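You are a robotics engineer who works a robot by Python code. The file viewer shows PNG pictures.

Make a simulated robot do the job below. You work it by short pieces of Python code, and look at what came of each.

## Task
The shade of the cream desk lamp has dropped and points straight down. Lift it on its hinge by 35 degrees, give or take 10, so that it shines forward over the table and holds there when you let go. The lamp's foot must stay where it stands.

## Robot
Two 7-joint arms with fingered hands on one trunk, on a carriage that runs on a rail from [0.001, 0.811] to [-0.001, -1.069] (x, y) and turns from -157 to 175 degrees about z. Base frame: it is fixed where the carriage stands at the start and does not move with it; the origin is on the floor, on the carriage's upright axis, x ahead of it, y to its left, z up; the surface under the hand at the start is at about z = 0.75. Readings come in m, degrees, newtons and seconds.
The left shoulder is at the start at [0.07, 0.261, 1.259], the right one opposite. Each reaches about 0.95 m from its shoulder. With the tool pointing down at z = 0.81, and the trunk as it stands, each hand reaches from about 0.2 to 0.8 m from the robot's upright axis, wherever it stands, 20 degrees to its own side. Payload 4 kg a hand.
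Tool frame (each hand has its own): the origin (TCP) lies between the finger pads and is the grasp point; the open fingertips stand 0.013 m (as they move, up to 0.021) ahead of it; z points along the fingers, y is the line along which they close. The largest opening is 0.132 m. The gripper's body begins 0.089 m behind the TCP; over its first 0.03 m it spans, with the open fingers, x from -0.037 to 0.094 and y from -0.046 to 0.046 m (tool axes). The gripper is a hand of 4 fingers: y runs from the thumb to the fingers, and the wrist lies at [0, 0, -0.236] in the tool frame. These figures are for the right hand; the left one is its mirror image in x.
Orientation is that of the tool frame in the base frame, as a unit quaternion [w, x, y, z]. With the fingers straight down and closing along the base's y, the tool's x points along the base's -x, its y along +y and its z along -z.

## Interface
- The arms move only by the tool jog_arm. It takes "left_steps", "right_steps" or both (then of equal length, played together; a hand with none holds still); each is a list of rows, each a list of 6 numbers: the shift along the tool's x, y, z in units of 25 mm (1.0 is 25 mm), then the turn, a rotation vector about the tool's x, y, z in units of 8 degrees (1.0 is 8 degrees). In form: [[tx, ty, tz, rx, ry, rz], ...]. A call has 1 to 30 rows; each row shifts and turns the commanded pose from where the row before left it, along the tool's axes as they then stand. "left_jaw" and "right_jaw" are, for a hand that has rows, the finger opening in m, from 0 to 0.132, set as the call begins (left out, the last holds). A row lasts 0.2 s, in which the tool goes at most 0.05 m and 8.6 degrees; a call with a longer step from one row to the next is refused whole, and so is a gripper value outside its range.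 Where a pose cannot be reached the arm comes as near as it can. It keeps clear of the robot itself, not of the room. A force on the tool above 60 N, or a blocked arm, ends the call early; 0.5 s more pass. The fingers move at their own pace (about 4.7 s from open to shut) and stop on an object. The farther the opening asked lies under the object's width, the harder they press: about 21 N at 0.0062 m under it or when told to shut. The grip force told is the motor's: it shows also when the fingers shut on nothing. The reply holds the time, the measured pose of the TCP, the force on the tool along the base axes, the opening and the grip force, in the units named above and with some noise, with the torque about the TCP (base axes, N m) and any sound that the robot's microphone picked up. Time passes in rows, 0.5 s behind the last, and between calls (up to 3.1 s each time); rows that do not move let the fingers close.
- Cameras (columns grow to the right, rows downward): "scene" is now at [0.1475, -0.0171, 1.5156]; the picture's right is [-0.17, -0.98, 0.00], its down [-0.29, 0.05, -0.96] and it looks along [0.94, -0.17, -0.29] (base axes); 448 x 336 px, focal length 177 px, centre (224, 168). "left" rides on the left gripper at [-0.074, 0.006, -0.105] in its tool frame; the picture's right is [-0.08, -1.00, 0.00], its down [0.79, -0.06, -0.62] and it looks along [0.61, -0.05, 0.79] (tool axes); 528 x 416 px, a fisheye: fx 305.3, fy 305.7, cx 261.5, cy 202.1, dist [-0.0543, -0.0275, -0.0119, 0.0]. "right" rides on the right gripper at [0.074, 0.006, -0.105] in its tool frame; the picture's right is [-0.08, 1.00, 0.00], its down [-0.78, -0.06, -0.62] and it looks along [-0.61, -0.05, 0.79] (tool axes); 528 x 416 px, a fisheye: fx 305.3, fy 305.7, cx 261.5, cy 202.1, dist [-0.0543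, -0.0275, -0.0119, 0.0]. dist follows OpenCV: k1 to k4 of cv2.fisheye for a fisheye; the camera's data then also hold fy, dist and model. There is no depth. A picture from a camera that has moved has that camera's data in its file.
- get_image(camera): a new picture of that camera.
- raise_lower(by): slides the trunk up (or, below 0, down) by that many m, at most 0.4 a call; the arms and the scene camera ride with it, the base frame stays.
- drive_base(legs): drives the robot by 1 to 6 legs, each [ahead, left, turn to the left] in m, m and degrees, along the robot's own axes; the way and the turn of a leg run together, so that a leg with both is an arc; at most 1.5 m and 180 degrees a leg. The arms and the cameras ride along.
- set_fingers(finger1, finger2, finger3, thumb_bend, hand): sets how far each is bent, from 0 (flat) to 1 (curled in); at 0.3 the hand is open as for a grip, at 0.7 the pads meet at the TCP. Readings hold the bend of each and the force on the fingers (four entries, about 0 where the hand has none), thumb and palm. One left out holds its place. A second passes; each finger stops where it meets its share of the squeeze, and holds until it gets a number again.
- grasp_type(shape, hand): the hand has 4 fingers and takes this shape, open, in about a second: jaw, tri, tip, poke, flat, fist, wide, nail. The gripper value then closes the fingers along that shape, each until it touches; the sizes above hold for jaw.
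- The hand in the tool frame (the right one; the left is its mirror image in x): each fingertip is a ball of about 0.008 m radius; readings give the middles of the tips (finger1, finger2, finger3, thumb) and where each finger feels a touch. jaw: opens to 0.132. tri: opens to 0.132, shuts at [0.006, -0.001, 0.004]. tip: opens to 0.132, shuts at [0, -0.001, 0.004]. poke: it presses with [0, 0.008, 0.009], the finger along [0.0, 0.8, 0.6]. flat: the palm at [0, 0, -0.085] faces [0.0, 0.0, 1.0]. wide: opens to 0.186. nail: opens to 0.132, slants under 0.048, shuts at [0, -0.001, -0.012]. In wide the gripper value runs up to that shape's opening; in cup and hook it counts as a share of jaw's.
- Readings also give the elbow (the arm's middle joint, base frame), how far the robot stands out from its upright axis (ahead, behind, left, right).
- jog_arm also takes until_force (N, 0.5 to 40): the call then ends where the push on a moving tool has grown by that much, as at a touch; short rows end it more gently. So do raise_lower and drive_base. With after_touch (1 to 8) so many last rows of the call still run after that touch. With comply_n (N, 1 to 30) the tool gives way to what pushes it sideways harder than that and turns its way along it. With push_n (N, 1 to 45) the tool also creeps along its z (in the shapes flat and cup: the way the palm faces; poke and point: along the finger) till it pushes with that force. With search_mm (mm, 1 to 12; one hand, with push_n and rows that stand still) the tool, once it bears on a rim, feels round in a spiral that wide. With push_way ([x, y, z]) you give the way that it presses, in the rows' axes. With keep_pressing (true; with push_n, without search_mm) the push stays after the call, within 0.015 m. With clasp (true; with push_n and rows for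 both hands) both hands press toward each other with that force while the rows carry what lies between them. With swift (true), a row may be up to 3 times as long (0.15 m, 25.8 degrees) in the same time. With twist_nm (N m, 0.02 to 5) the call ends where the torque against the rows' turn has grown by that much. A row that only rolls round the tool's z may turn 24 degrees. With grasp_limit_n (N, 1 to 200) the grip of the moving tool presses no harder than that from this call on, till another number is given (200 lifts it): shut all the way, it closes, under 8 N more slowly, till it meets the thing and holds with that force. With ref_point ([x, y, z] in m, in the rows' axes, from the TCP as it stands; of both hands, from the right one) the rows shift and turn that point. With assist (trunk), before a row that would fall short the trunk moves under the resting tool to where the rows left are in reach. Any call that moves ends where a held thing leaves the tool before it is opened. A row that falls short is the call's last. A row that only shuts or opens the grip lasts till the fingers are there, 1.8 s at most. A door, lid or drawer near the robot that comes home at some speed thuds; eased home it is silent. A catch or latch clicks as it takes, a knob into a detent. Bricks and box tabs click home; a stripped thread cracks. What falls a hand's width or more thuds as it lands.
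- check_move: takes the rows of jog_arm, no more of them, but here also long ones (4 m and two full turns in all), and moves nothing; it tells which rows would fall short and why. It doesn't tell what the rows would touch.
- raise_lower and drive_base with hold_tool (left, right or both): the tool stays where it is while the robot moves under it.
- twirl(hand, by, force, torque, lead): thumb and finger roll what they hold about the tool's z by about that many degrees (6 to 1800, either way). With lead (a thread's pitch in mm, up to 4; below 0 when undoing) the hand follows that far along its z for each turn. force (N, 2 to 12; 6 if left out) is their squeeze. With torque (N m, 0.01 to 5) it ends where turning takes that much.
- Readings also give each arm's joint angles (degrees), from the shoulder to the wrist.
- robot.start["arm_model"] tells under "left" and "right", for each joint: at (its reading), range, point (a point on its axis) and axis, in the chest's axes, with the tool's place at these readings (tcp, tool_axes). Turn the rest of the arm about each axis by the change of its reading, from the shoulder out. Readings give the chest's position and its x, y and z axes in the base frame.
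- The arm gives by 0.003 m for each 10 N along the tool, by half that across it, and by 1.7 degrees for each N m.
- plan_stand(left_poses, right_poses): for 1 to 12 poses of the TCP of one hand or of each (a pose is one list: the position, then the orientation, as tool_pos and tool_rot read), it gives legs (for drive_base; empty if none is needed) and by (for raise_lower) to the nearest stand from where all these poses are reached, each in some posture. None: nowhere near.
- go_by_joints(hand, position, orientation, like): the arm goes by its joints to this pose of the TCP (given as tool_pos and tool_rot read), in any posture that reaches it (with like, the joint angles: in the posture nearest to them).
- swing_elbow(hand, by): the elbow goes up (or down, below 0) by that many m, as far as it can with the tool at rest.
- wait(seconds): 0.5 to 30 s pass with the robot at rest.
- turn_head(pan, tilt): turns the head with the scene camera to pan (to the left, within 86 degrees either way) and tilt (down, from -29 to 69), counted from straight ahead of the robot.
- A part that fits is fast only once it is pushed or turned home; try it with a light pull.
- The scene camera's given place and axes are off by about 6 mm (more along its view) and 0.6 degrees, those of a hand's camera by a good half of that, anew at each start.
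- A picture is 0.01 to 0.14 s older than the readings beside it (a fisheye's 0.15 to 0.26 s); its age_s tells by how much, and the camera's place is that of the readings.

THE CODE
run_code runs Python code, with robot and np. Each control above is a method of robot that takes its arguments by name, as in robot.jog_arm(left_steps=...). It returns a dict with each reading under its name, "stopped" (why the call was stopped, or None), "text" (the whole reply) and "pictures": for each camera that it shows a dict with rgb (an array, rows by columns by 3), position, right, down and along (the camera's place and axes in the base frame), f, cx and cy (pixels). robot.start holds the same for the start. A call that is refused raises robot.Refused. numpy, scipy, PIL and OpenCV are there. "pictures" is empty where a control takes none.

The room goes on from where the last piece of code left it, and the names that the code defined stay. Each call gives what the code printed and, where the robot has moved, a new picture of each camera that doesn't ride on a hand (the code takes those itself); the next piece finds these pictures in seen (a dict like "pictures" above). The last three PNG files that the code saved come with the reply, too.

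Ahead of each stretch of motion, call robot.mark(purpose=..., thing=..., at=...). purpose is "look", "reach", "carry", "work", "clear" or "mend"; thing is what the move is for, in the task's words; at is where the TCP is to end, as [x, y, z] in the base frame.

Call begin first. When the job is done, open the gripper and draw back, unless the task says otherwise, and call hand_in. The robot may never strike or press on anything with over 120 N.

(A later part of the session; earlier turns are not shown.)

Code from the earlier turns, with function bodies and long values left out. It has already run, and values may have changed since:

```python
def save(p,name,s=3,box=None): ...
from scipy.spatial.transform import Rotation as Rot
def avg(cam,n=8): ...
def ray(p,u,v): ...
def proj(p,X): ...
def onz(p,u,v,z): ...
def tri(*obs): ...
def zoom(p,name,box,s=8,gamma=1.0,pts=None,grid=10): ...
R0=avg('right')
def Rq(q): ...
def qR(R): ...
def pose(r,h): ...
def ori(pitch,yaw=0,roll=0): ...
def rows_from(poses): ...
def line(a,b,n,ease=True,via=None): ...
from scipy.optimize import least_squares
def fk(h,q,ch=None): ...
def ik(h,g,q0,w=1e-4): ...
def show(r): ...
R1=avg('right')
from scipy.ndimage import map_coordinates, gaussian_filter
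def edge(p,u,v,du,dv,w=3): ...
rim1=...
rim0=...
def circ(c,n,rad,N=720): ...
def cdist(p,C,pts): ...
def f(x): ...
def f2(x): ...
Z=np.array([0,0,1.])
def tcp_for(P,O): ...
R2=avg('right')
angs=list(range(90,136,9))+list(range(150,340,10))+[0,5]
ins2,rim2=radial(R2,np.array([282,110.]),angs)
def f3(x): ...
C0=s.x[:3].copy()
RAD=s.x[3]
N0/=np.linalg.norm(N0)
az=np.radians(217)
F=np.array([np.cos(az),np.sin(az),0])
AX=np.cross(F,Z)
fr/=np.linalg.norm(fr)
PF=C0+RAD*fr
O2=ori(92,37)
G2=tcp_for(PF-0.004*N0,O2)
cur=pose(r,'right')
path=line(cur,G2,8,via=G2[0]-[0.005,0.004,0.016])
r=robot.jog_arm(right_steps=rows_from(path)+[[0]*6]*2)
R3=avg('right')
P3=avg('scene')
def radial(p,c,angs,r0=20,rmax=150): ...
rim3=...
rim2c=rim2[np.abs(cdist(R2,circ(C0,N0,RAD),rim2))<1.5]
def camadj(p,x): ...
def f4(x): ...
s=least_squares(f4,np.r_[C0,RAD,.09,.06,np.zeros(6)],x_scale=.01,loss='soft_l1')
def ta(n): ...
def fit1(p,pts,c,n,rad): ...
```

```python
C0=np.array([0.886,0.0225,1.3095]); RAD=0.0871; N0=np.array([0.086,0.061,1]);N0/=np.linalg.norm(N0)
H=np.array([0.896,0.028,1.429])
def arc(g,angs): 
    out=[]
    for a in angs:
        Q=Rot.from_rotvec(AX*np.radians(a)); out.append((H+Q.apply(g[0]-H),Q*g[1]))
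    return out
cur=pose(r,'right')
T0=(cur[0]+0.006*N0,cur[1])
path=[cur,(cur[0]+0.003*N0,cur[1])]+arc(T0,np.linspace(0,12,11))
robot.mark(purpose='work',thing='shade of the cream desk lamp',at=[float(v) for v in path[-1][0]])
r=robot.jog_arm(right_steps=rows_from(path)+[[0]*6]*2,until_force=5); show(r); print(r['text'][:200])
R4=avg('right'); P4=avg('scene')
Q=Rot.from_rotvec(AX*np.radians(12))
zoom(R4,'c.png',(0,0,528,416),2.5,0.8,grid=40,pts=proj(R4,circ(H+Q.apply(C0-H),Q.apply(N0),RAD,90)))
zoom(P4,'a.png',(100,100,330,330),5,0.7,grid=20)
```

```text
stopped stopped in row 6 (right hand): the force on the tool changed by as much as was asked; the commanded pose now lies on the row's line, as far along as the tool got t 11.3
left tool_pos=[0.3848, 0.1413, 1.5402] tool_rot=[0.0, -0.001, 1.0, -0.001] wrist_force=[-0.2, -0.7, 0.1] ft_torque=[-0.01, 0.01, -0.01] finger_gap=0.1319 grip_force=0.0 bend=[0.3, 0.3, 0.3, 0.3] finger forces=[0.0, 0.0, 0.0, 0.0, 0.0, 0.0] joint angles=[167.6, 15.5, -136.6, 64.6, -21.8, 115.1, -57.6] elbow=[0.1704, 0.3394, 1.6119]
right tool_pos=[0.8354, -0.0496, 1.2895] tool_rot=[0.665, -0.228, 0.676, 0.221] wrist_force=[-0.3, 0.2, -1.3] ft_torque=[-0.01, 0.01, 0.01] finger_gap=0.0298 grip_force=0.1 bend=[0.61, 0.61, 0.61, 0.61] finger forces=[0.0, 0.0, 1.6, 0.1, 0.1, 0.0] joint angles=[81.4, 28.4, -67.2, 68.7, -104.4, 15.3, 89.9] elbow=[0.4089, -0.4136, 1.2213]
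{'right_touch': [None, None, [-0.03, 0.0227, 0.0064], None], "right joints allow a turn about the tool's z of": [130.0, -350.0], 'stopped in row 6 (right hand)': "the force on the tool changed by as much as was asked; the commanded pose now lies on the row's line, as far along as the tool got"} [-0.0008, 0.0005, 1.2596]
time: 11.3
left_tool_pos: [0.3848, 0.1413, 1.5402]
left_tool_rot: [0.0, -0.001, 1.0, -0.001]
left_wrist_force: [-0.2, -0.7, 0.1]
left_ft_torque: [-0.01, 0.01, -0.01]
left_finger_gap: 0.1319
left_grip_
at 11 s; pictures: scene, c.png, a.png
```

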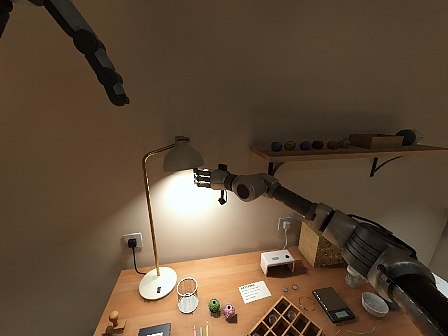

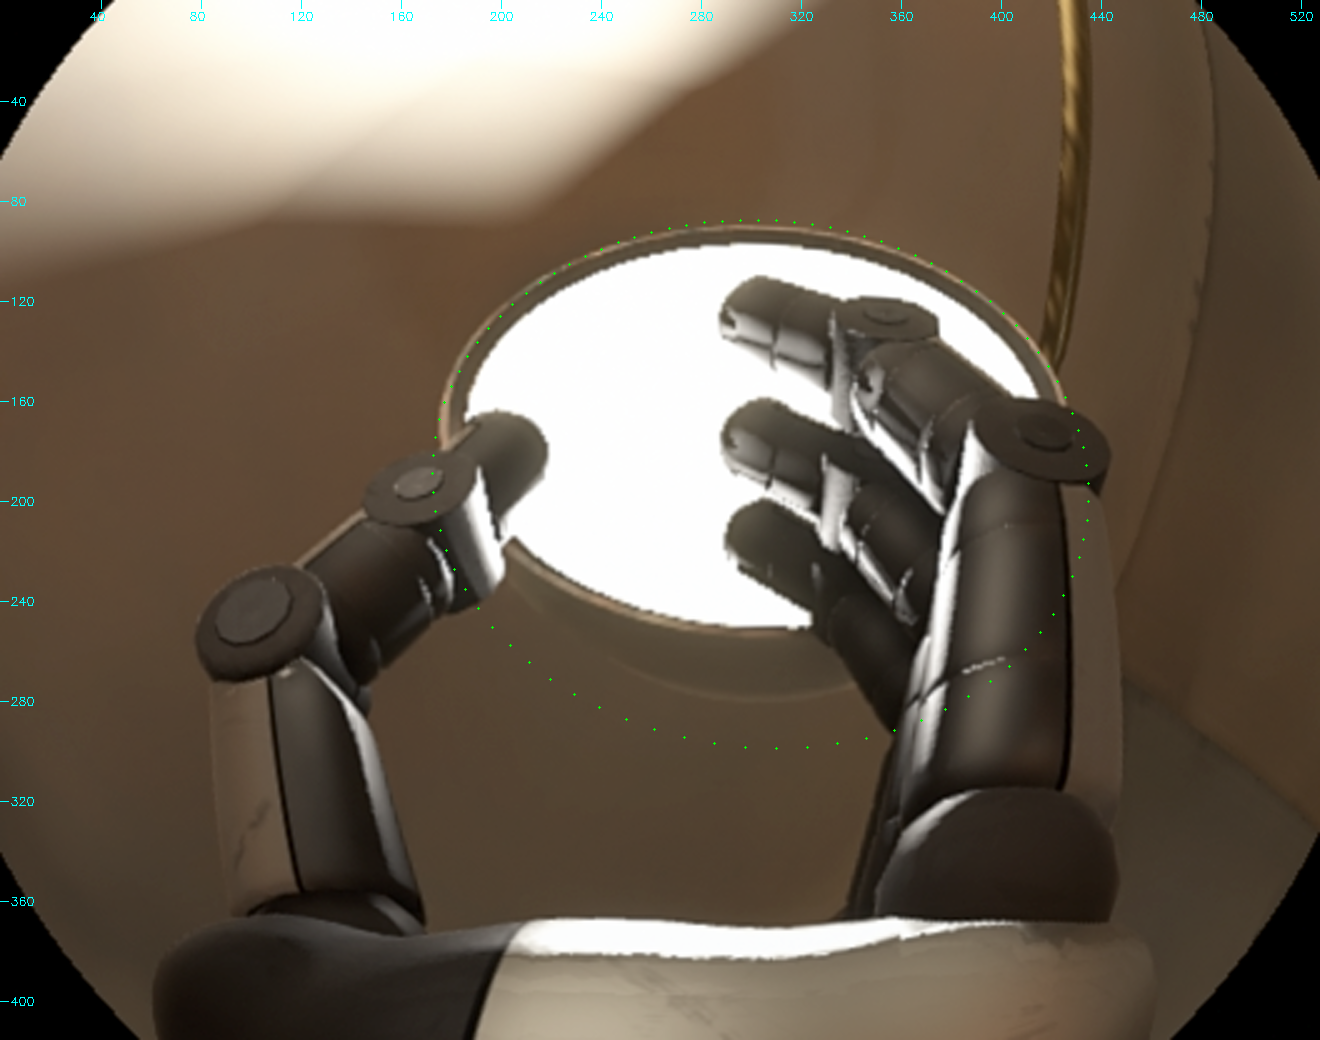

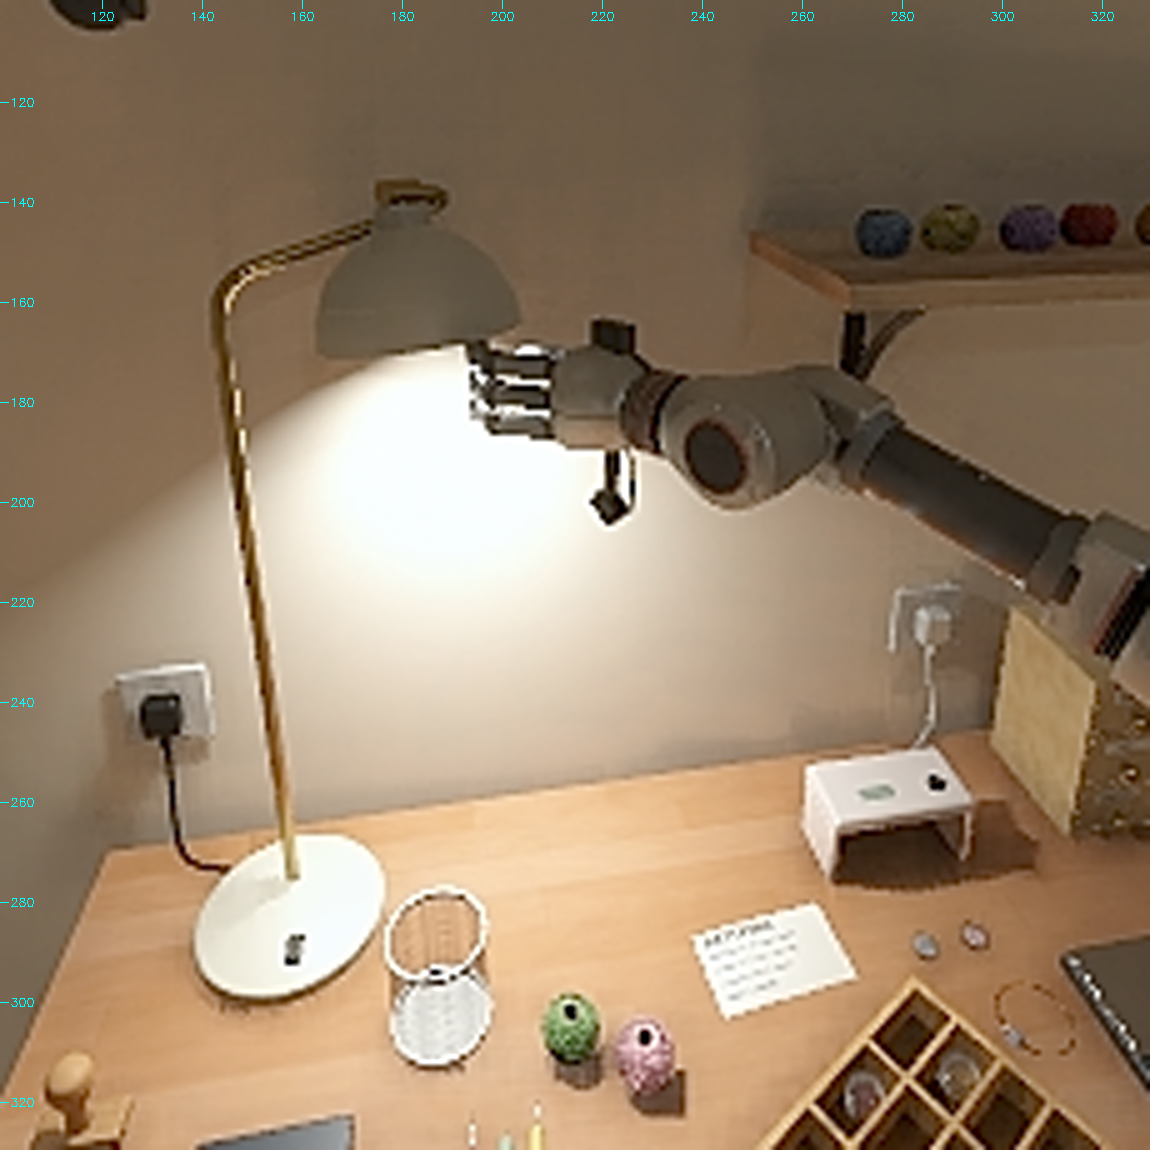

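```python
CAL=s.x[6:].copy()
def rimpts(p,c,n,angs=None,w=4):
    # outer edge of the bright rim band near the predicted circle
    q=proj(p,circ(c,n,RAD,120))[:-1]; cen=q.mean(0); g=p['rgb'].astype(float).mean(2); out=[]
    for x in q:
        u,v=x
        if not(3<u<524 and 3<v<360): continue
        if (u>318 and v>140) or (u<208 and 160<v<245): continue
        d=(x-cen)/np.linalg.norm(x-cen); s_=np.arange(-25,15,.1)
        pr=map_coordinates(g,[v+s_*d[1],u+s_*d[0]],order=1)
        if pr[0]<200: continue
        k=np.argmax(pr<200); seg=pr[k+15:k+130]
        if len(seg)<30: continue
        j=np.argmin(np.gradient(gaussian_filter(seg,4))[7:])+7; out.append(x+s_[k+15+j]*d)
    return np.array(out)
Q=Rot.from_rotvec(AX*np.radians(2)); c=H+Q.apply(C0-H); n=Q.apply(N0)
pts=rimpts(R4,c,n); print(len(pts),fit1(R4,pts,c,n,RAD))
def stem_edges(p,v,u0,w=11):
    a=p['rgb'][v-1:v+2].astype(float).mean(0); y=(a[:,0]+a[:,1]-2*a[:,2])/(a.sum(1)+1)
    seg=y[u0-w:u0+w+1]; bg=np.linspace(seg[:2].mean(),seg[-2:].mean(),len(seg)); e=seg-bg; th=0.35*e.max()
    xs=np.arange(0,len(seg)-1,.05); ee=np.interp(xs,np.arange(len(seg)),e); k=np.where(ee>th)[0]
    return u0-w+xs[k[0]],u0-w+xs[k[-1]]
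obs=[]
for p,l in [(R0,[(169,375),(185,383)]),(R1,[(10,389),(50,398),(90,405)]),(R2,[(20,407),(50,402)]),(R3,[(20,432),(70,432),(110,428)]),(R4,[(20,429),(70,429),(110,425)])]:
    pa=camadj(p,CAL)
    for v,u in l:
        a,b=stem_edges(p,v,u,6 if p is R0 else 11); d=ray(pa,(a+b)/2,v); obs.append((pa['position'],d)); 
        t=(0.865-pa['position'][0])/d[0]; print(v,round(a,1),round(b,1),pa['position']+t*d,round(np.degrees(np.arctan2(d[1],d[0])),2),'w',round(t*np.linalg.norm(ray(pa,a,v)-ray(pa,b,v)),4))
A=np.array([[-d[1],d[0]]/np.hypot(*d[:2]) for o,d in obs]); b=np.array([a@o[:2] for a,(o,d) in zip(A,obs)])
ST=np.linalg.lstsq(A,b,rcond=None)[0]; print(ST,A@ST-b)
```

```text
50 (array([0.8799, 0.0177, 1.3096]), array([0.1361, 0.0955, 0.9861]), (np.float64(9.572637306557352), np.float64(215.0606912345899)), np.float64(0.18118529561232916))
169 372.0 377.8 [0.865  0.1721 0.9248] 32.57 w 0.0182
185 380.8 386.4 [0.865  0.1725 1.0059] 32.61 w 0.016
10 385.6 392.2 [0.865  0.1769 1.1862] 41.4 w 0.0104
50 396.2 402.2 [0.865  0.1785 1.2547] 41.57 w 0.009
90 399.6 409.0 [0.865  0.1759 1.3148] 41.3 w 0.0136
20 401.8 413.6 [0.865  0.1906 1.2758] 67.42 w 0.0141
50 395.8 407.1 [0.865  0.1914 1.3198] 67.48 w 0.0139
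20 426.4 439.6 [0.865  0.1856 1.2138] 69.02 w 0.0151
70 425.8 438.0 [0.865  0.1885 1.2702] 69.21 w 0.0138
110 421.4 433.0 [0.865  0.1895 1.3165] 69.27 w 0.0134
20 423.4 435.8 [0.865  0.1885 1.2129] 68.25 w 0.0145
70 423.2 435.2 [0.865  0.1904 1.2705] 68.37 w 0.014
110 419.6 431.0 [0.865  0.1915 1.317 ] 68.45 w 0.0135
[0.8565 0.1683] [ 0.0014  0.001  -0.0008 -0.002  -0.0001 -0.0007 -0.001   0.0017  0.0008
  0.0004  0.0004 -0.0002 -0.0006]
at 11 s; pictures: none, as the robot has not moved
```

```python
curL=pose(r,'left')
for yaw in (-5,-15,-25):
  for roll in (0,179,-179):
    O=ori(90,yaw,roll); GL=(np.array([ST[0],ST[1],1.20]),O); PL=(GL[0]-O.apply([0,0,0.06]),O)
    n=28; t=np.linspace(0,1,n+1); t=0.6*t+0.4*(3*t**2-2*t**3); via=np.array([0.58,0.22,1.27])
    path=[curL]+[((1-k)**2*curL[0]+2*k*(1-k)*via+k*k*PL[0],ori(90*k,yaw*k,roll*k)) for k in t[1:]]
    c=robot.check_move(left_steps=rows_from(path+[GL])); print(yaw,roll,c['text'].split('\n')[0][:220])
```

```text
-5 0 left hand would fall short: row 26, 27, 28, 29 (row 26: joint 3, 5 at its end (1 is at the shoulder); short by 0.007 m and 2.0 degrees; another posture of the arm reaches the last pose; with assist the robot looks for a 
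-5 179 left hand would fall short: row 26, 27, 28, 29 (row 26: joint 3, 5 at its end (1 is at the shoulder); short by 0.007 m and 3.0 degrees; another posture of the arm reaches the last pose; with assist the robot looks for a 
-5 -179 left hand would fall short: row 26, 27, 28, 29 (row 26: joint 5, 7 at its end (1 is at the shoulder); short by 0.012 m and 5.0 degrees; another posture of the arm reaches the last pose; with assist the robot looks for a 
-15 0 every row is in reach
-15 179 left hand would fall short: row 26, 27, 28, 29 (row 26: joint 5, 7 at its end (1 is at the shoulder); short by 0.011 m and 5.0 degrees; another posture of the arm reaches the last pose; with assist the robot looks for a 
-15 -179 every row is in reach
-25 0 every row is in reach
-25 179 left hand would fall short: row 26, 27, 28, 29 (row 26: joint 5, 7 at its end (1 is at the shoulder); short by 0.007 m and 3.0 degrees; another posture of the arm reaches the last pose; with assist the robot looks for a 
-25 -179 every row is in reach
at 11 s; pictures: scene
```

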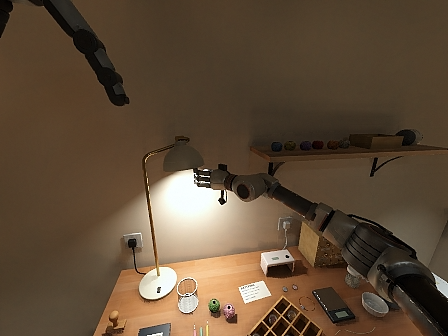

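```python
yaw=-25;roll=0
OL=ori(90,yaw,roll); GL=(np.array([ST[0],ST[1],1.20]),OL); PL=(GL[0]-OL.apply([0,0,0.06]),OL)
n=28; t=np.linspace(0,1,n+1); t=0.6*t+0.4*(3*t**2-2*t**3); via=np.array([0.58,0.22,1.27])
path=[curL]+[((1-k)**2*curL[0]+2*k*(1-k)*via+k*k*PL[0],ori(90*k,yaw*k,roll*k)) for k in t[1:]]
robot.mark(purpose='reach',thing='stem of the cream desk lamp (to steady it)',at=[float(v) for v in GL[0]])
r=robot.jog_arm(left_steps=rows_from(path),left_jaw=0.05); show(r); print(r['left_fingertips'])
L5=avg('left'); R5=avg('right'); P5=avg('scene')
stemline=np.array([[ST[0],ST[1],z] for z in np.arange(.78,1.33,.01)])
zoom(L5,'b.png',(0,0,528,416),2.5,0.8,grid=40,pts=proj(L5,stemline))
zoom(R5,'c.png',(0,0,528,416),2.5,0.8,grid=40,pts=proj(camadj(R5,CAL),np.r_[stemline,pose(r,'left')[0]+pose(r,'left')[1].apply(r['left_fingertips'])]))
```

```text
stopped None t 17.4
left tool_pos=[0.8017, 0.1928, 1.1995] tool_rot=[0.688, 0.155, 0.692, -0.152] wrist_force=[-0.3, -0.2, 0.1] ft_torque=[-0.03, -0.04, 0.0] finger_gap=0.0498 grip_force=0.1 bend=[0.55, 0.55, 0.55, 0.55] finger forces=[0.0, 0.1, 0.1, 0.0, 0.0, 0.1] joint angles=[79.9, 48.1, -74.8, 92.2, -162.5, 19.4, -25.4] elbow=[0.3397, 0.5219, 1.2197]
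right tool_pos=[0.8356, -0.0492, 1.2893] tool_rot=[0.66, -0.226, 0.681, 0.221] wrist_force=[-0.5, -1.3, -1.6] ft_torque=[-0.04, -0.04, -0.02] finger_gap=0.0298 grip_force=0.0 bend=[0.61, 0.61, 0.61, 0.61] finger forces=[0.0, 0.0, 1.5, 0.0, 0.0, 0.1] joint angles=[81.8, 28.4, -67.4, 68.5, -103.9, 16.2, 90.1] elbow=[0.4108, -0.4139, 1.2239]
{'right_touch': [None, None, [-0.0305, 0.0228, 0.0055], None], "left joints allow a turn about the tool's z of": [150.0, -320.0]} [-0.0008, 0.0004, 1.2592]
[[-0.0225, 0.0324, 0.005], [0.0004, 0.0328, 0.0057], [0.0234, 0.033, 0.0046], [0.0006, -0.0354, 0.0026]]
at 17 s; pictures: scene, b.png, c.png
```

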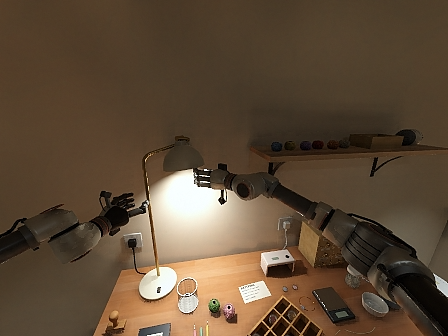

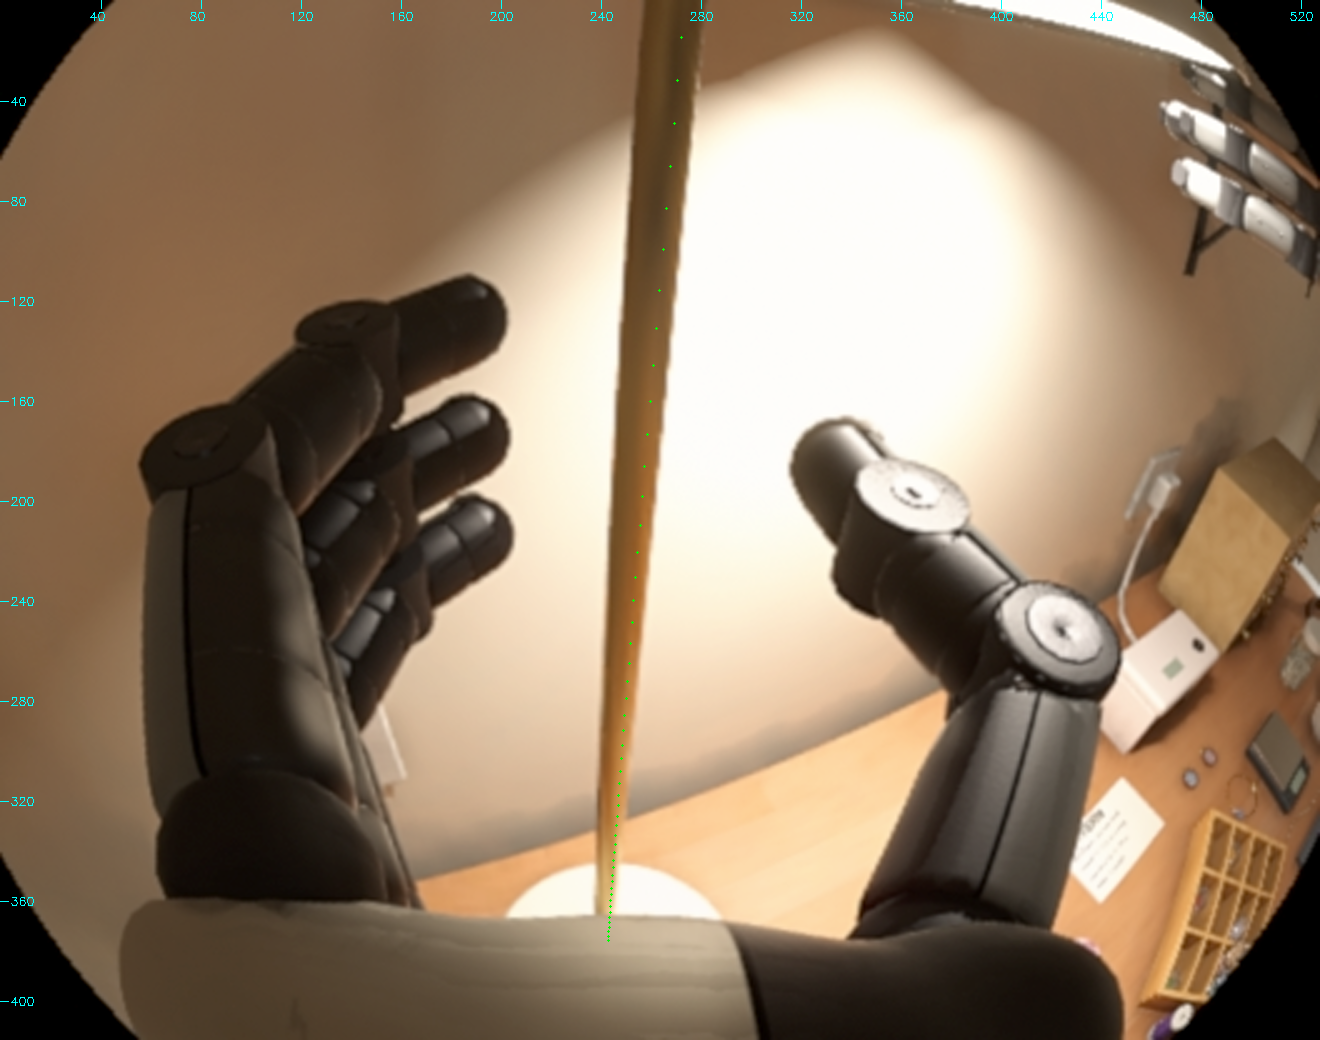

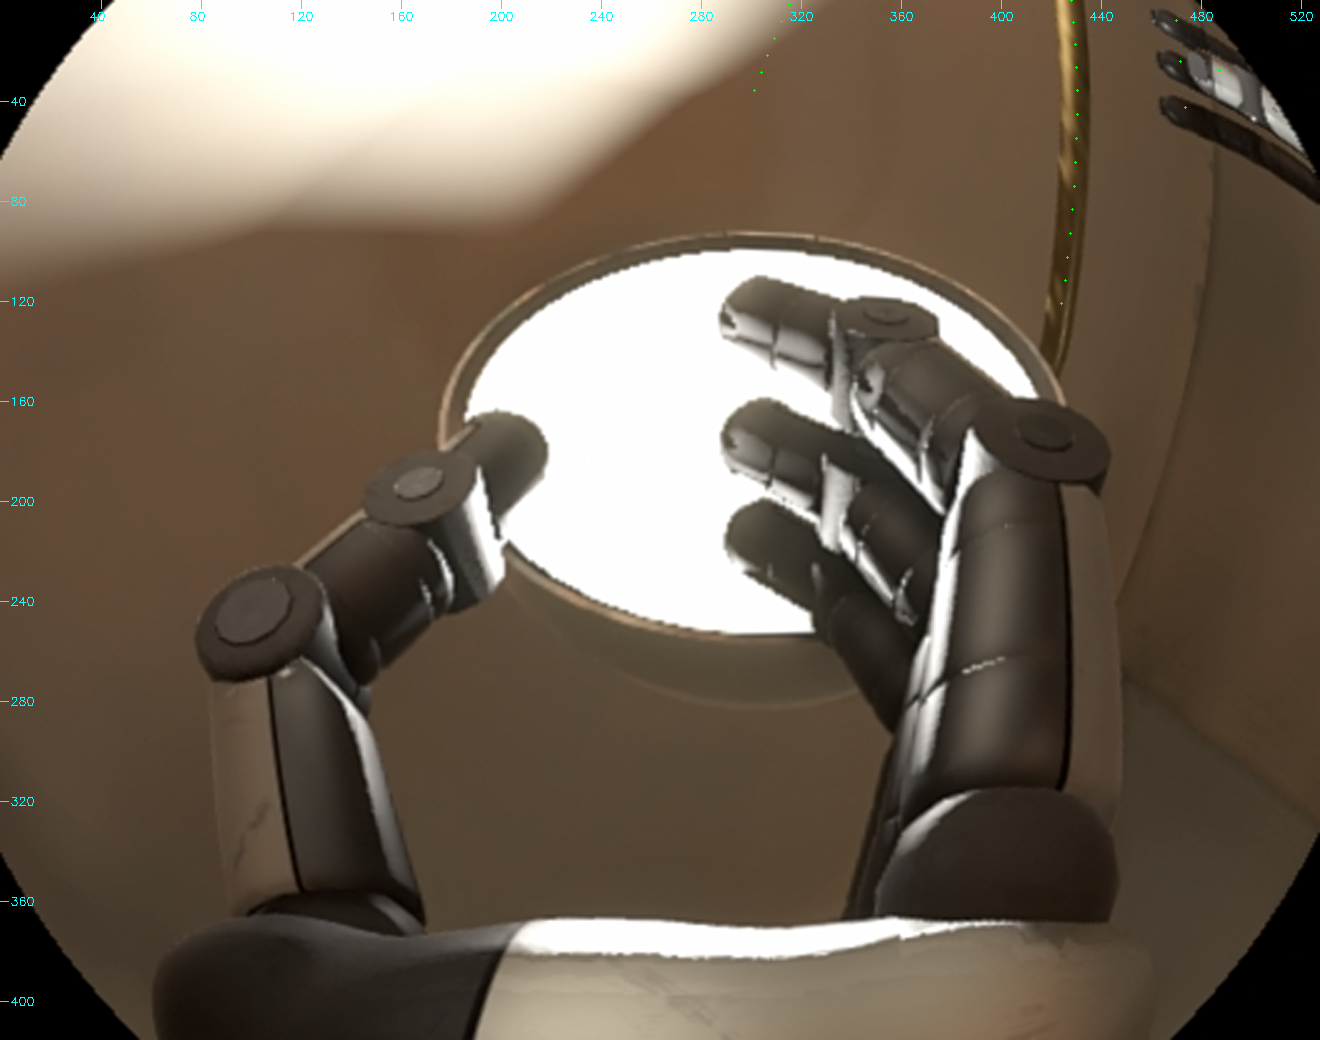

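```python
curL=pose(r,'left')
print(proj(L5,curL[0]+curL[1].apply(r['left_fingertips'])))
pp=[]
for v,u in [(80,262),(120,259),(160,256),(200,253),(240,250)]:
    a=edge(L5,u-10,v,1,0,4)[0]; b=edge(L5,u+10,v,1,0,4)[0]; d=ray(L5,(a+b)/2,v)
    t_=(ST-L5['position'][:2])@d[:2]/(d[:2]@d[:2]); X=L5['position']+t_*d; pp.append(X); print(v,a,b,X,curL[1].inv().apply(X-curL[0]),t_*np.linalg.norm(ray(L5,a,v)-ray(L5,b,v)))
    obs.append((L5['position'],d))
A=np.array([[-d[1],d[0]]/np.hypot(*d[:2]) for o,d in obs]); b=np.array([a@o[:2] for a,(o,d) in zip(A,obs)])
ST=np.linalg.lstsq(A,b,rcond=None)[0]; print(ST)
GL=(np.array([ST[0],ST[1],1.20])-OL.apply([0,-0.001,0.002]),OL)
robot.mark(purpose='reach',thing='stem of the cream desk lamp (to steady it)',at=[float(v) for v in GL[0]])
r=robot.jog_arm(left_steps=rows_from(line(PL,GL,7)),left_jaw=0.03); show(r); print(r['left_fingertips'])
L6=avg('left'); R6=avg('right')
tp=pose(r,'left')[0]+pose(r,'left')[1].apply(r['left_fingertips'])
zoom(L6,'b.png',(0,0,528,416),2.5,0.8,grid=40,pts=proj(L6,tp))
zoom(R6,'c.png',(380,0,528,130),7,0.8,grid=20,pts=proj(camadj(R6,CAL),tp))
```

```text
[[188.5053 135.5926]
 [190.4296 181.528 ]
 [192.7451 221.9811]
 [343.1834 195.6611]]
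80 250.8 273.6 [0.8575 0.1703 1.2315] [-0.0324  0.0034  0.0599] 0.01242471266082341
120 248.6 269.2 [0.8576 0.1704 1.207 ] [-0.0078  0.0034  0.06  ] 0.01187326091263293
160 245.6 265.3 [0.8576 0.1706 1.1798] [0.0193 0.0035 0.0602] 0.012210402167600005
200 243.9 262.0 [0.8575 0.1703 1.1483] [0.0508 0.0032 0.0604] 0.012297816185076249
240 242.1 257.7 [0.8576 0.1704 1.1095] [0.0896 0.0032 0.0607] 0.011904174318693238
[0.8576 0.17  ]
stopped None t 19.1
left tool_pos=[0.8558, 0.1713, 1.201] tool_rot=[0.688, 0.155, 0.692, -0.153] wrist_force=[0.6, -0.6, -0.1] ft_torque=[-0.01, 0.02, 0.01] finger_gap=0.0292 grip_force=0.0 bend=[0.61, 0.61, 0.61, 0.61] finger forces=[0.0, 0.1, 0.0, 0.0, 0.1, 0.1] joint angles=[78.7, 39.1, -71.9, 76.0, -149.7, 12.9, -42.3] elbow=[0.3704, 0.4734, 1.21]
right tool_pos=[0.8354, -0.0498, 1.2903] tool_rot=[0.66, -0.227, 0.681, 0.222] wrist_force=[-0.9, -0.1, -1.1] ft_torque=[-0.02, -0.03, 0.04] finger_gap=0.0298 grip_force=0.1 bend=[0.61, 0.61, 0.61, 0.61] finger forces=[0.0, 0.1, 1.4, 0.0, 0.0, 0.1] joint angles=[81.7, 28.3, -67.4, 68.5, -103.9, 16.1, 90.1] elbow=[0.4103, -0.4128, 1.2222]
{'right_touch': [None, None, [-0.0303, 0.0225, 0.0061], None], "left joints allow a turn about the tool's z of": [150.0, -320.0]} [-0.0007, 0.0005, 1.2597]
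[[-0.0235, 0.0239, 0.0051], [-0.0001, 0.0232, 0.0045], [0.0218, 0.0227, 0.0051], [-0.0007, -0.0239, 0.003]]
at 19 s; pictures: scene, b.png, c.png
```

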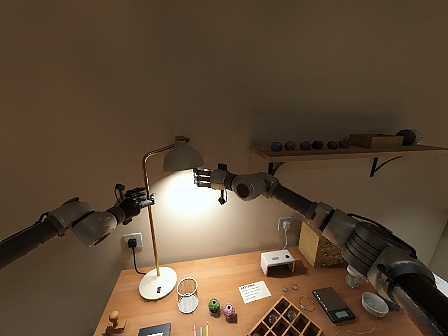

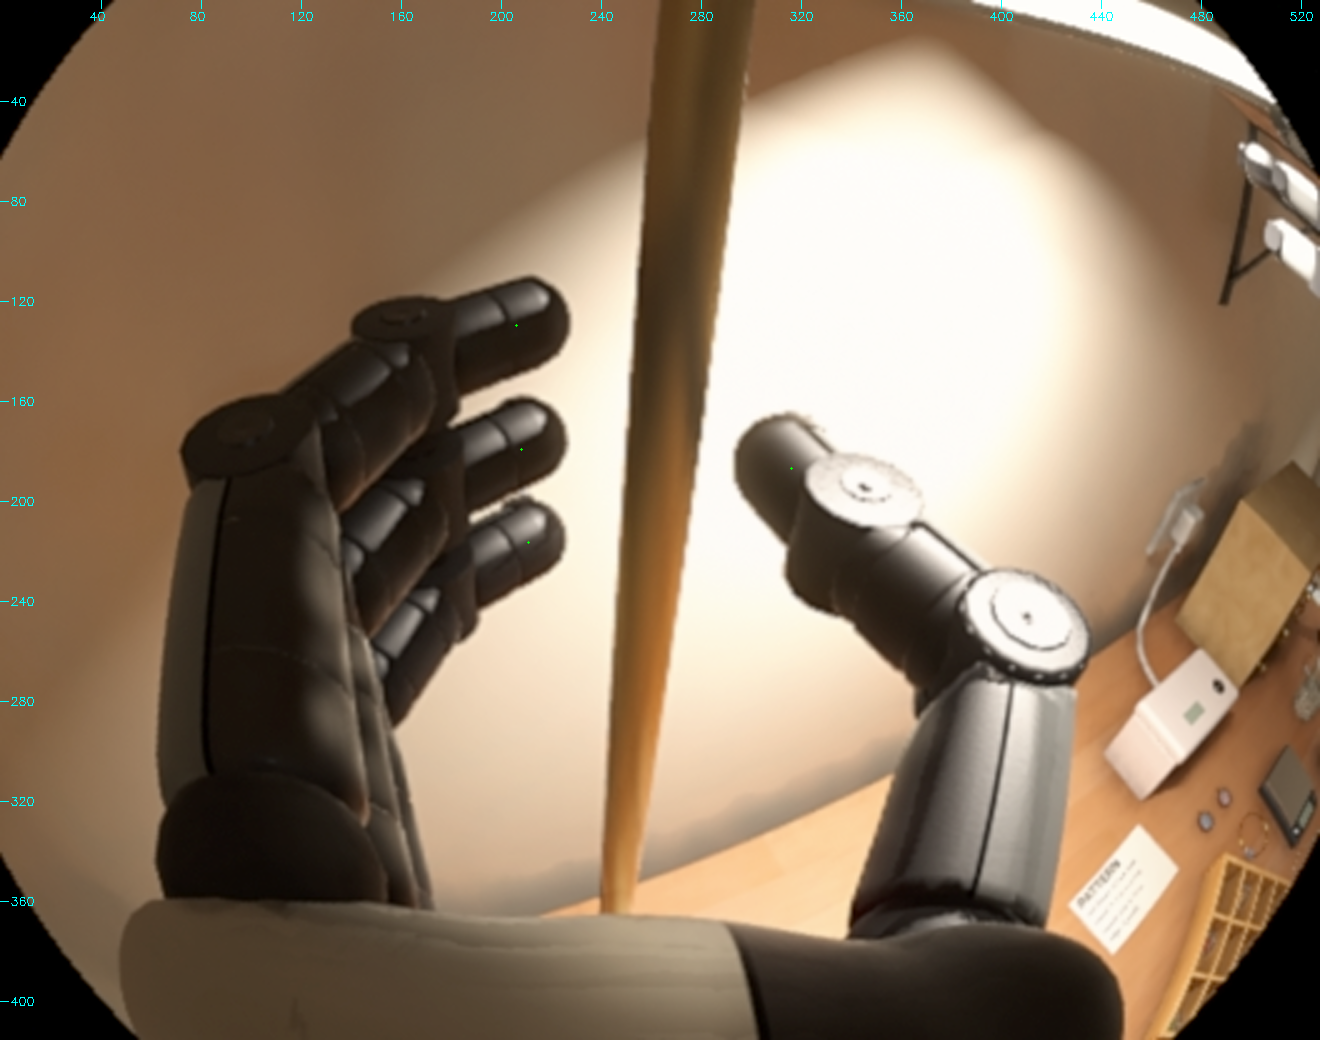

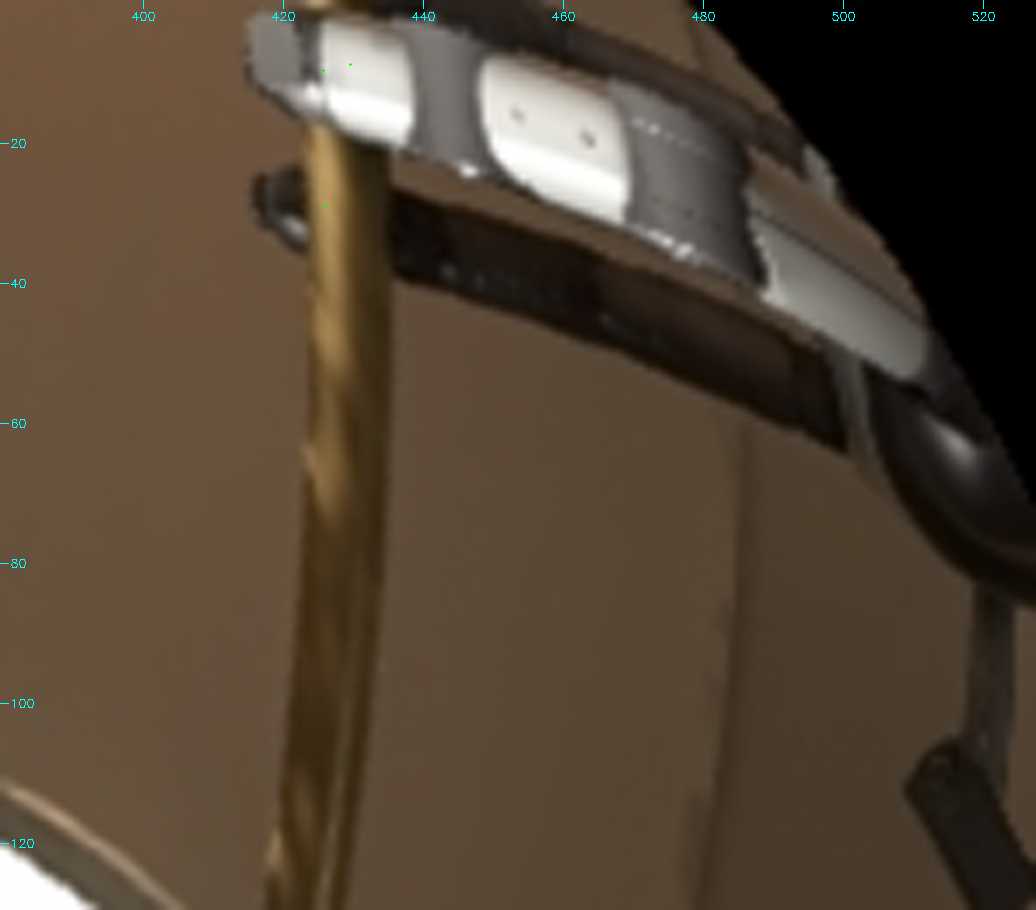

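```python
r=robot.jog_arm(left_steps=[[0,-0.0018/.025,-0.003/.025,0,0,0]]+[[0]*6]*6,left_jaw=0.0,grasp_limit_n=18); show(r); print(r['left_fingertips'])
L7=avg('left'); R7=avg('right'); P7=avg('scene')
zoom(L7,'b.png',(0,0,528,416),2.5,0.8,grid=40)
zoom(R7,'c.png',(380,0,528,130),7,0.8,grid=20)
zoom(P7,'a.png',(100,100,330,330),5,0.7,grid=20)
```

```text
stopped None t 20.5
left tool_pos=[0.854, 0.1723, 1.2009] tool_rot=[0.688, 0.155, 0.692, -0.152] wrist_force=[1.2, 0.4, 0.5] ft_torque=[0.0, -0.04, 0.04] finger_gap=0.0087 grip_force=18.2 bend=[0.68, 0.68, 0.68, 0.67] finger forces=[5.2, 5.1, 5.0, 0.1, 15.0, 0.0] joint angles=[78.2, 39.4, -71.2, 76.9, -150.2, 13.4, -42.2] elbow=[0.3731, 0.4745, 1.2059]
right tool_pos=[0.8356, -0.0498, 1.2903] tool_rot=[0.66, -0.226, 0.681, 0.221] wrist_force=[-0.6, -0.3, -0.4] ft_torque=[-0.02, -0.02, 0.0] finger_gap=0.0302 grip_force=0.0 bend=[0.61, 0.61, 0.61, 0.61] finger forces=[0.1, 0.1, 1.3, 0.0, 0.0, 0.0] joint angles=[81.8, 28.3, -67.4, 68.4, -103.9, 16.1, 90.1] elbow=[0.4103, -0.4128, 1.2222]
{'left_mean force': [0.35, 0.26, 0.17], 'left_touch': [[-0.023, 0.0048, 0.0043], [0.0001, 0.0048, 0.0034], [0.0232, 0.0055, 0.0039], [-0.0002, -0.0069, 0.0031]], 'right_mean force': [-0.14, -0.18, -1.24], 'right_touch': [None, None, [-0.0296, 0.023, 0.0063], None], "left joints allow a turn about the tool's z of": [150.0, -320.0]} [-0.0007, 0.0003, 1.2597]
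[[-0.0226, 0.0109, 0.0053], [0.0, 0.0106, 0.0047], [0.0228, 0.0114, 0.0055], [0.0006, -0.0143, 0.0026]]
at 21 s; pictures: scene, b.png, c.png, a.png
```

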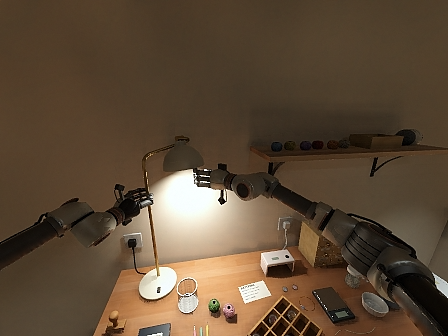

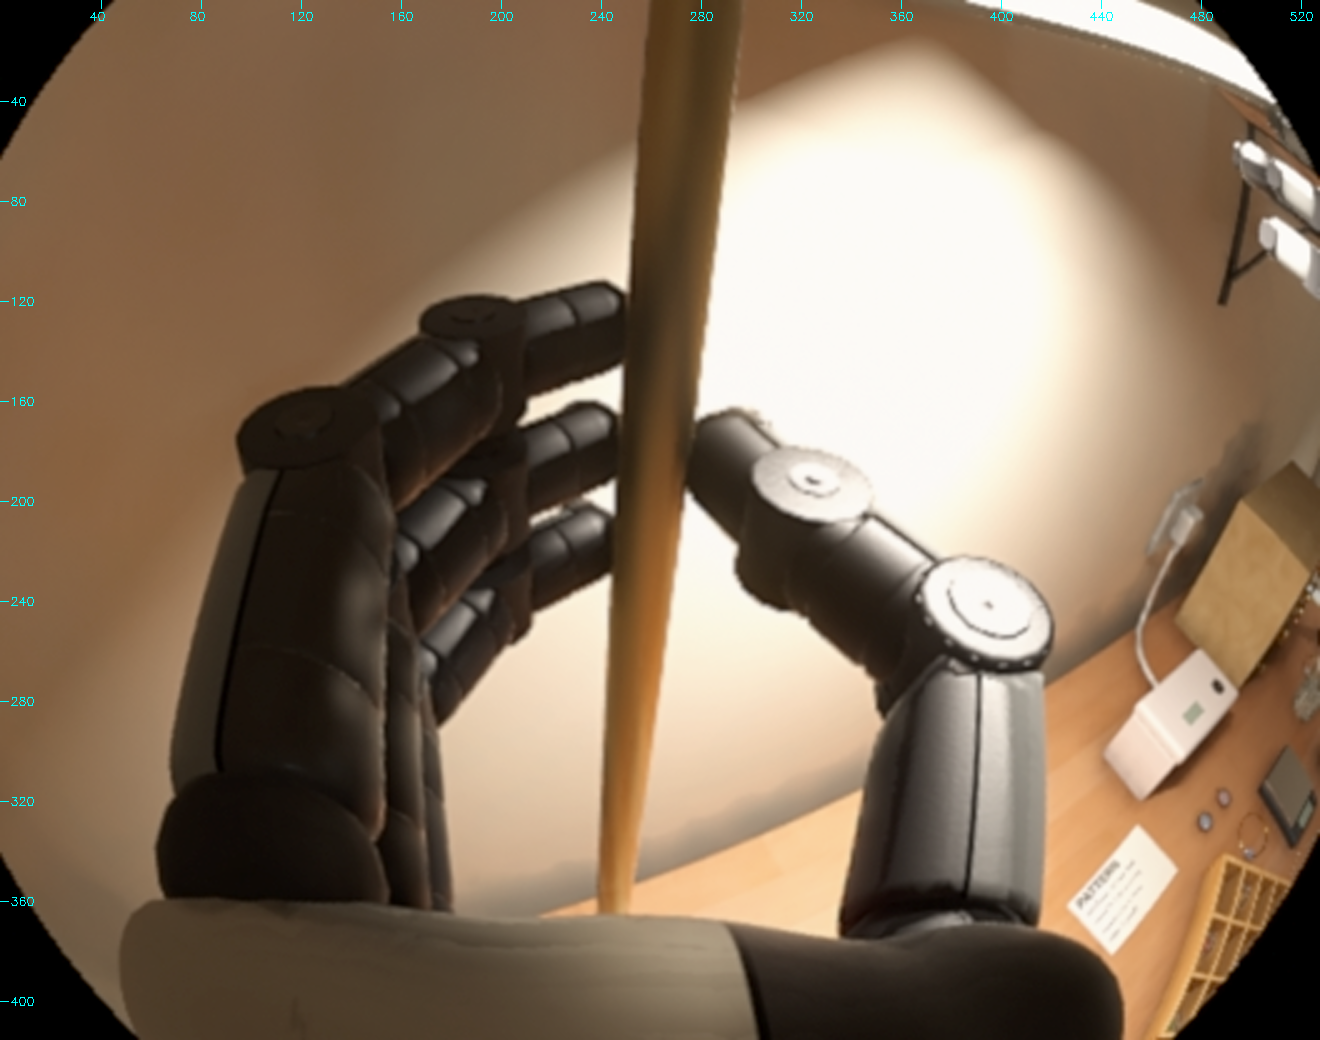

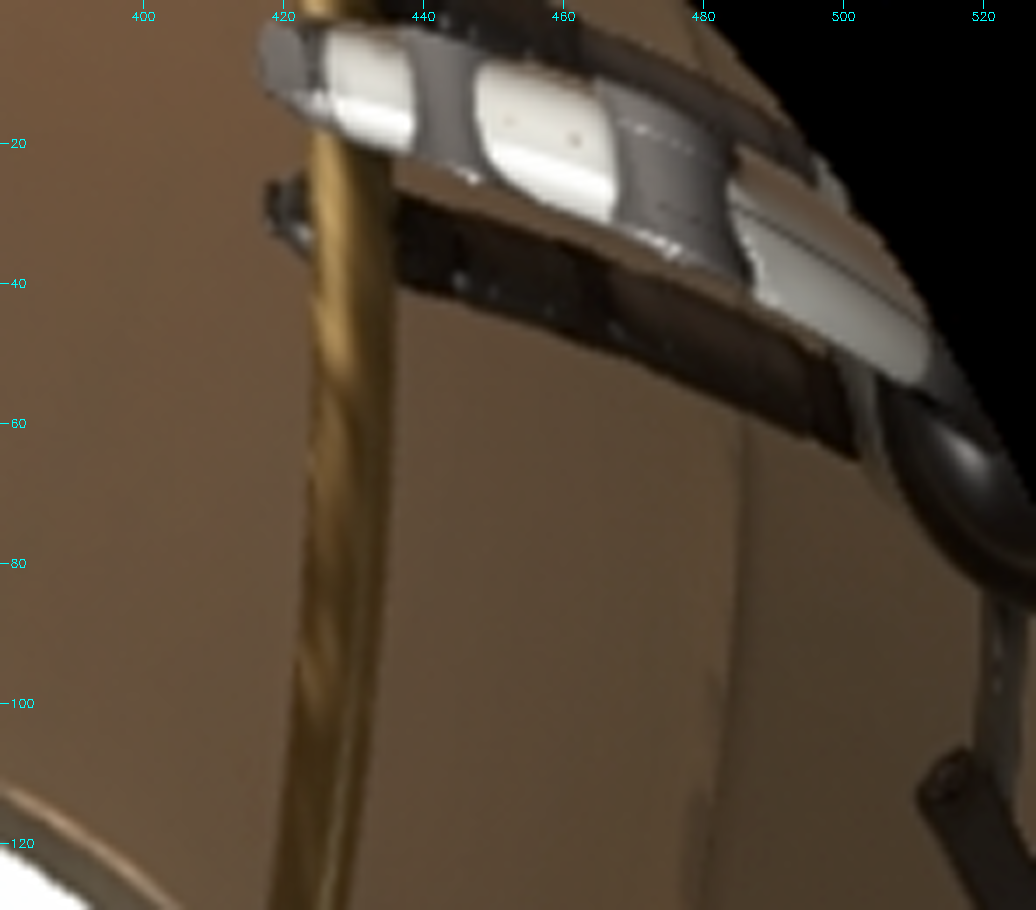

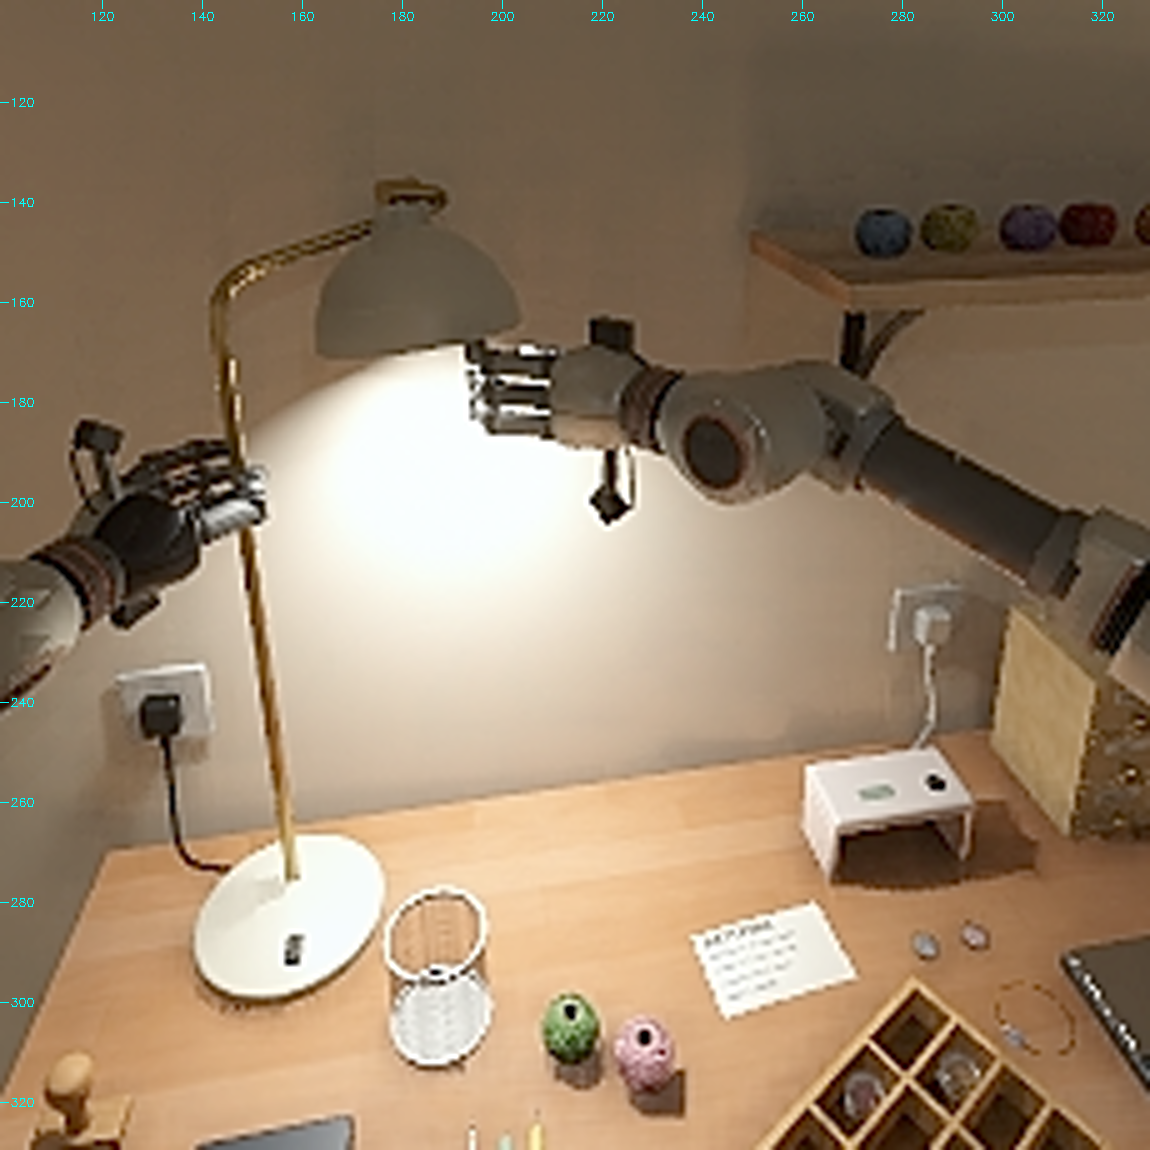

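```python
az=np.radians(216); F=np.array([np.cos(az),np.sin(az),0]); AX=np.cross(F,Z)
cur=pose(r,'right'); path=arc(cur,np.linspace(0,14,11))
robot.mark(purpose='work',thing='shade of the cream desk lamp',at=[float(v) for v in path[-1][0]])
r=robot.jog_arm(right_steps=rows_from(path),until_force=11); show(r)
def measure(a,tag=''):
    p=avg('right'); Q=Rot.from_rotvec(AX*np.radians(a)); c=H+Q.apply(C0-H); n=Q.apply(N0); print('pred',c,ta(n))
    pts=rimpts(p,c,n); o=fit1(p,pts,c,n,RAD); print(len(pts),o,'hinge',o[0]+o[1]*np.linalg.norm(H-C0))
    zoom(p,'c.png',(0,0,528,416),2.5,0.8,grid=40,pts=proj(p,circ(o[0],o[1],RAD,90))); return p,o
P8=avg('scene'); zoom(P8,'a.png',(100,100,330,330),5,0.7,grid=20)
R8,o=measure(17)
```

```text
stopped None t 23.0
left tool_pos=[0.854, 0.1723, 1.2008] tool_rot=[0.689, 0.155, 0.692, -0.153] wrist_force=[1.3, 0.4, 1.2] ft_torque=[0.0, 0.0, 0.02] finger_gap=0.0087 grip_force=18.1 bend=[0.68, 0.68, 0.68, 0.67] finger forces=[5.3, 5.2, 5.1, 0.1, 15.4, 0.1] joint angles=[78.2, 39.4, -71.2, 76.9, -150.2, 13.5, -42.2] elbow=[0.3718, 0.474, 1.2058]
right tool_pos=[0.8106, -0.0679, 1.315] tool_rot=[0.572, -0.251, 0.757, 0.191] wrist_force=[-1.1, 0.7, -3.5] ft_torque=[-0.06, -0.06, -0.01] finger_gap=0.03 grip_force=0.0 bend=[0.61, 0.61, 0.61, 0.61] finger forces=[0.1, 0.1, 2.9, 0.0, 0.0, 0.0] joint angles=[90.3, 30.6, -68.5, 70.6, -100.6, 36.2, 93.3] elbow=[0.4034, -0.4249, 1.2713]
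{'left_touch': [[-0.023, 0.0048, 0.0044], [-0.0004, 0.0051, 0.0042], [0.0235, 0.0052, 0.004], [-0.0004, -0.0071, 0.0024]], 'right_touch': [None, None, [-0.0293, 0.0242, 0.0052], None], "right joints allow a turn about the tool's z of": [80.0, -260.0]} [-0.0005, 0.0002, 1.2597]
pred [0.8581 0.0023 1.318 ] (np.float64(23.018576839676403), np.float64(215.82521205890558))
45 (array([0.8602, 0.0019, 1.3159]), array([0.3119, 0.2377, 0.9199]), (np.float64(23.086923307551007), np.float64(217.31762420195412)), np.float64(0.15650290873339123)) hinge [0.8976 0.0304 1.4264]
at 23 s; pictures: scene, a.png, c.png
```

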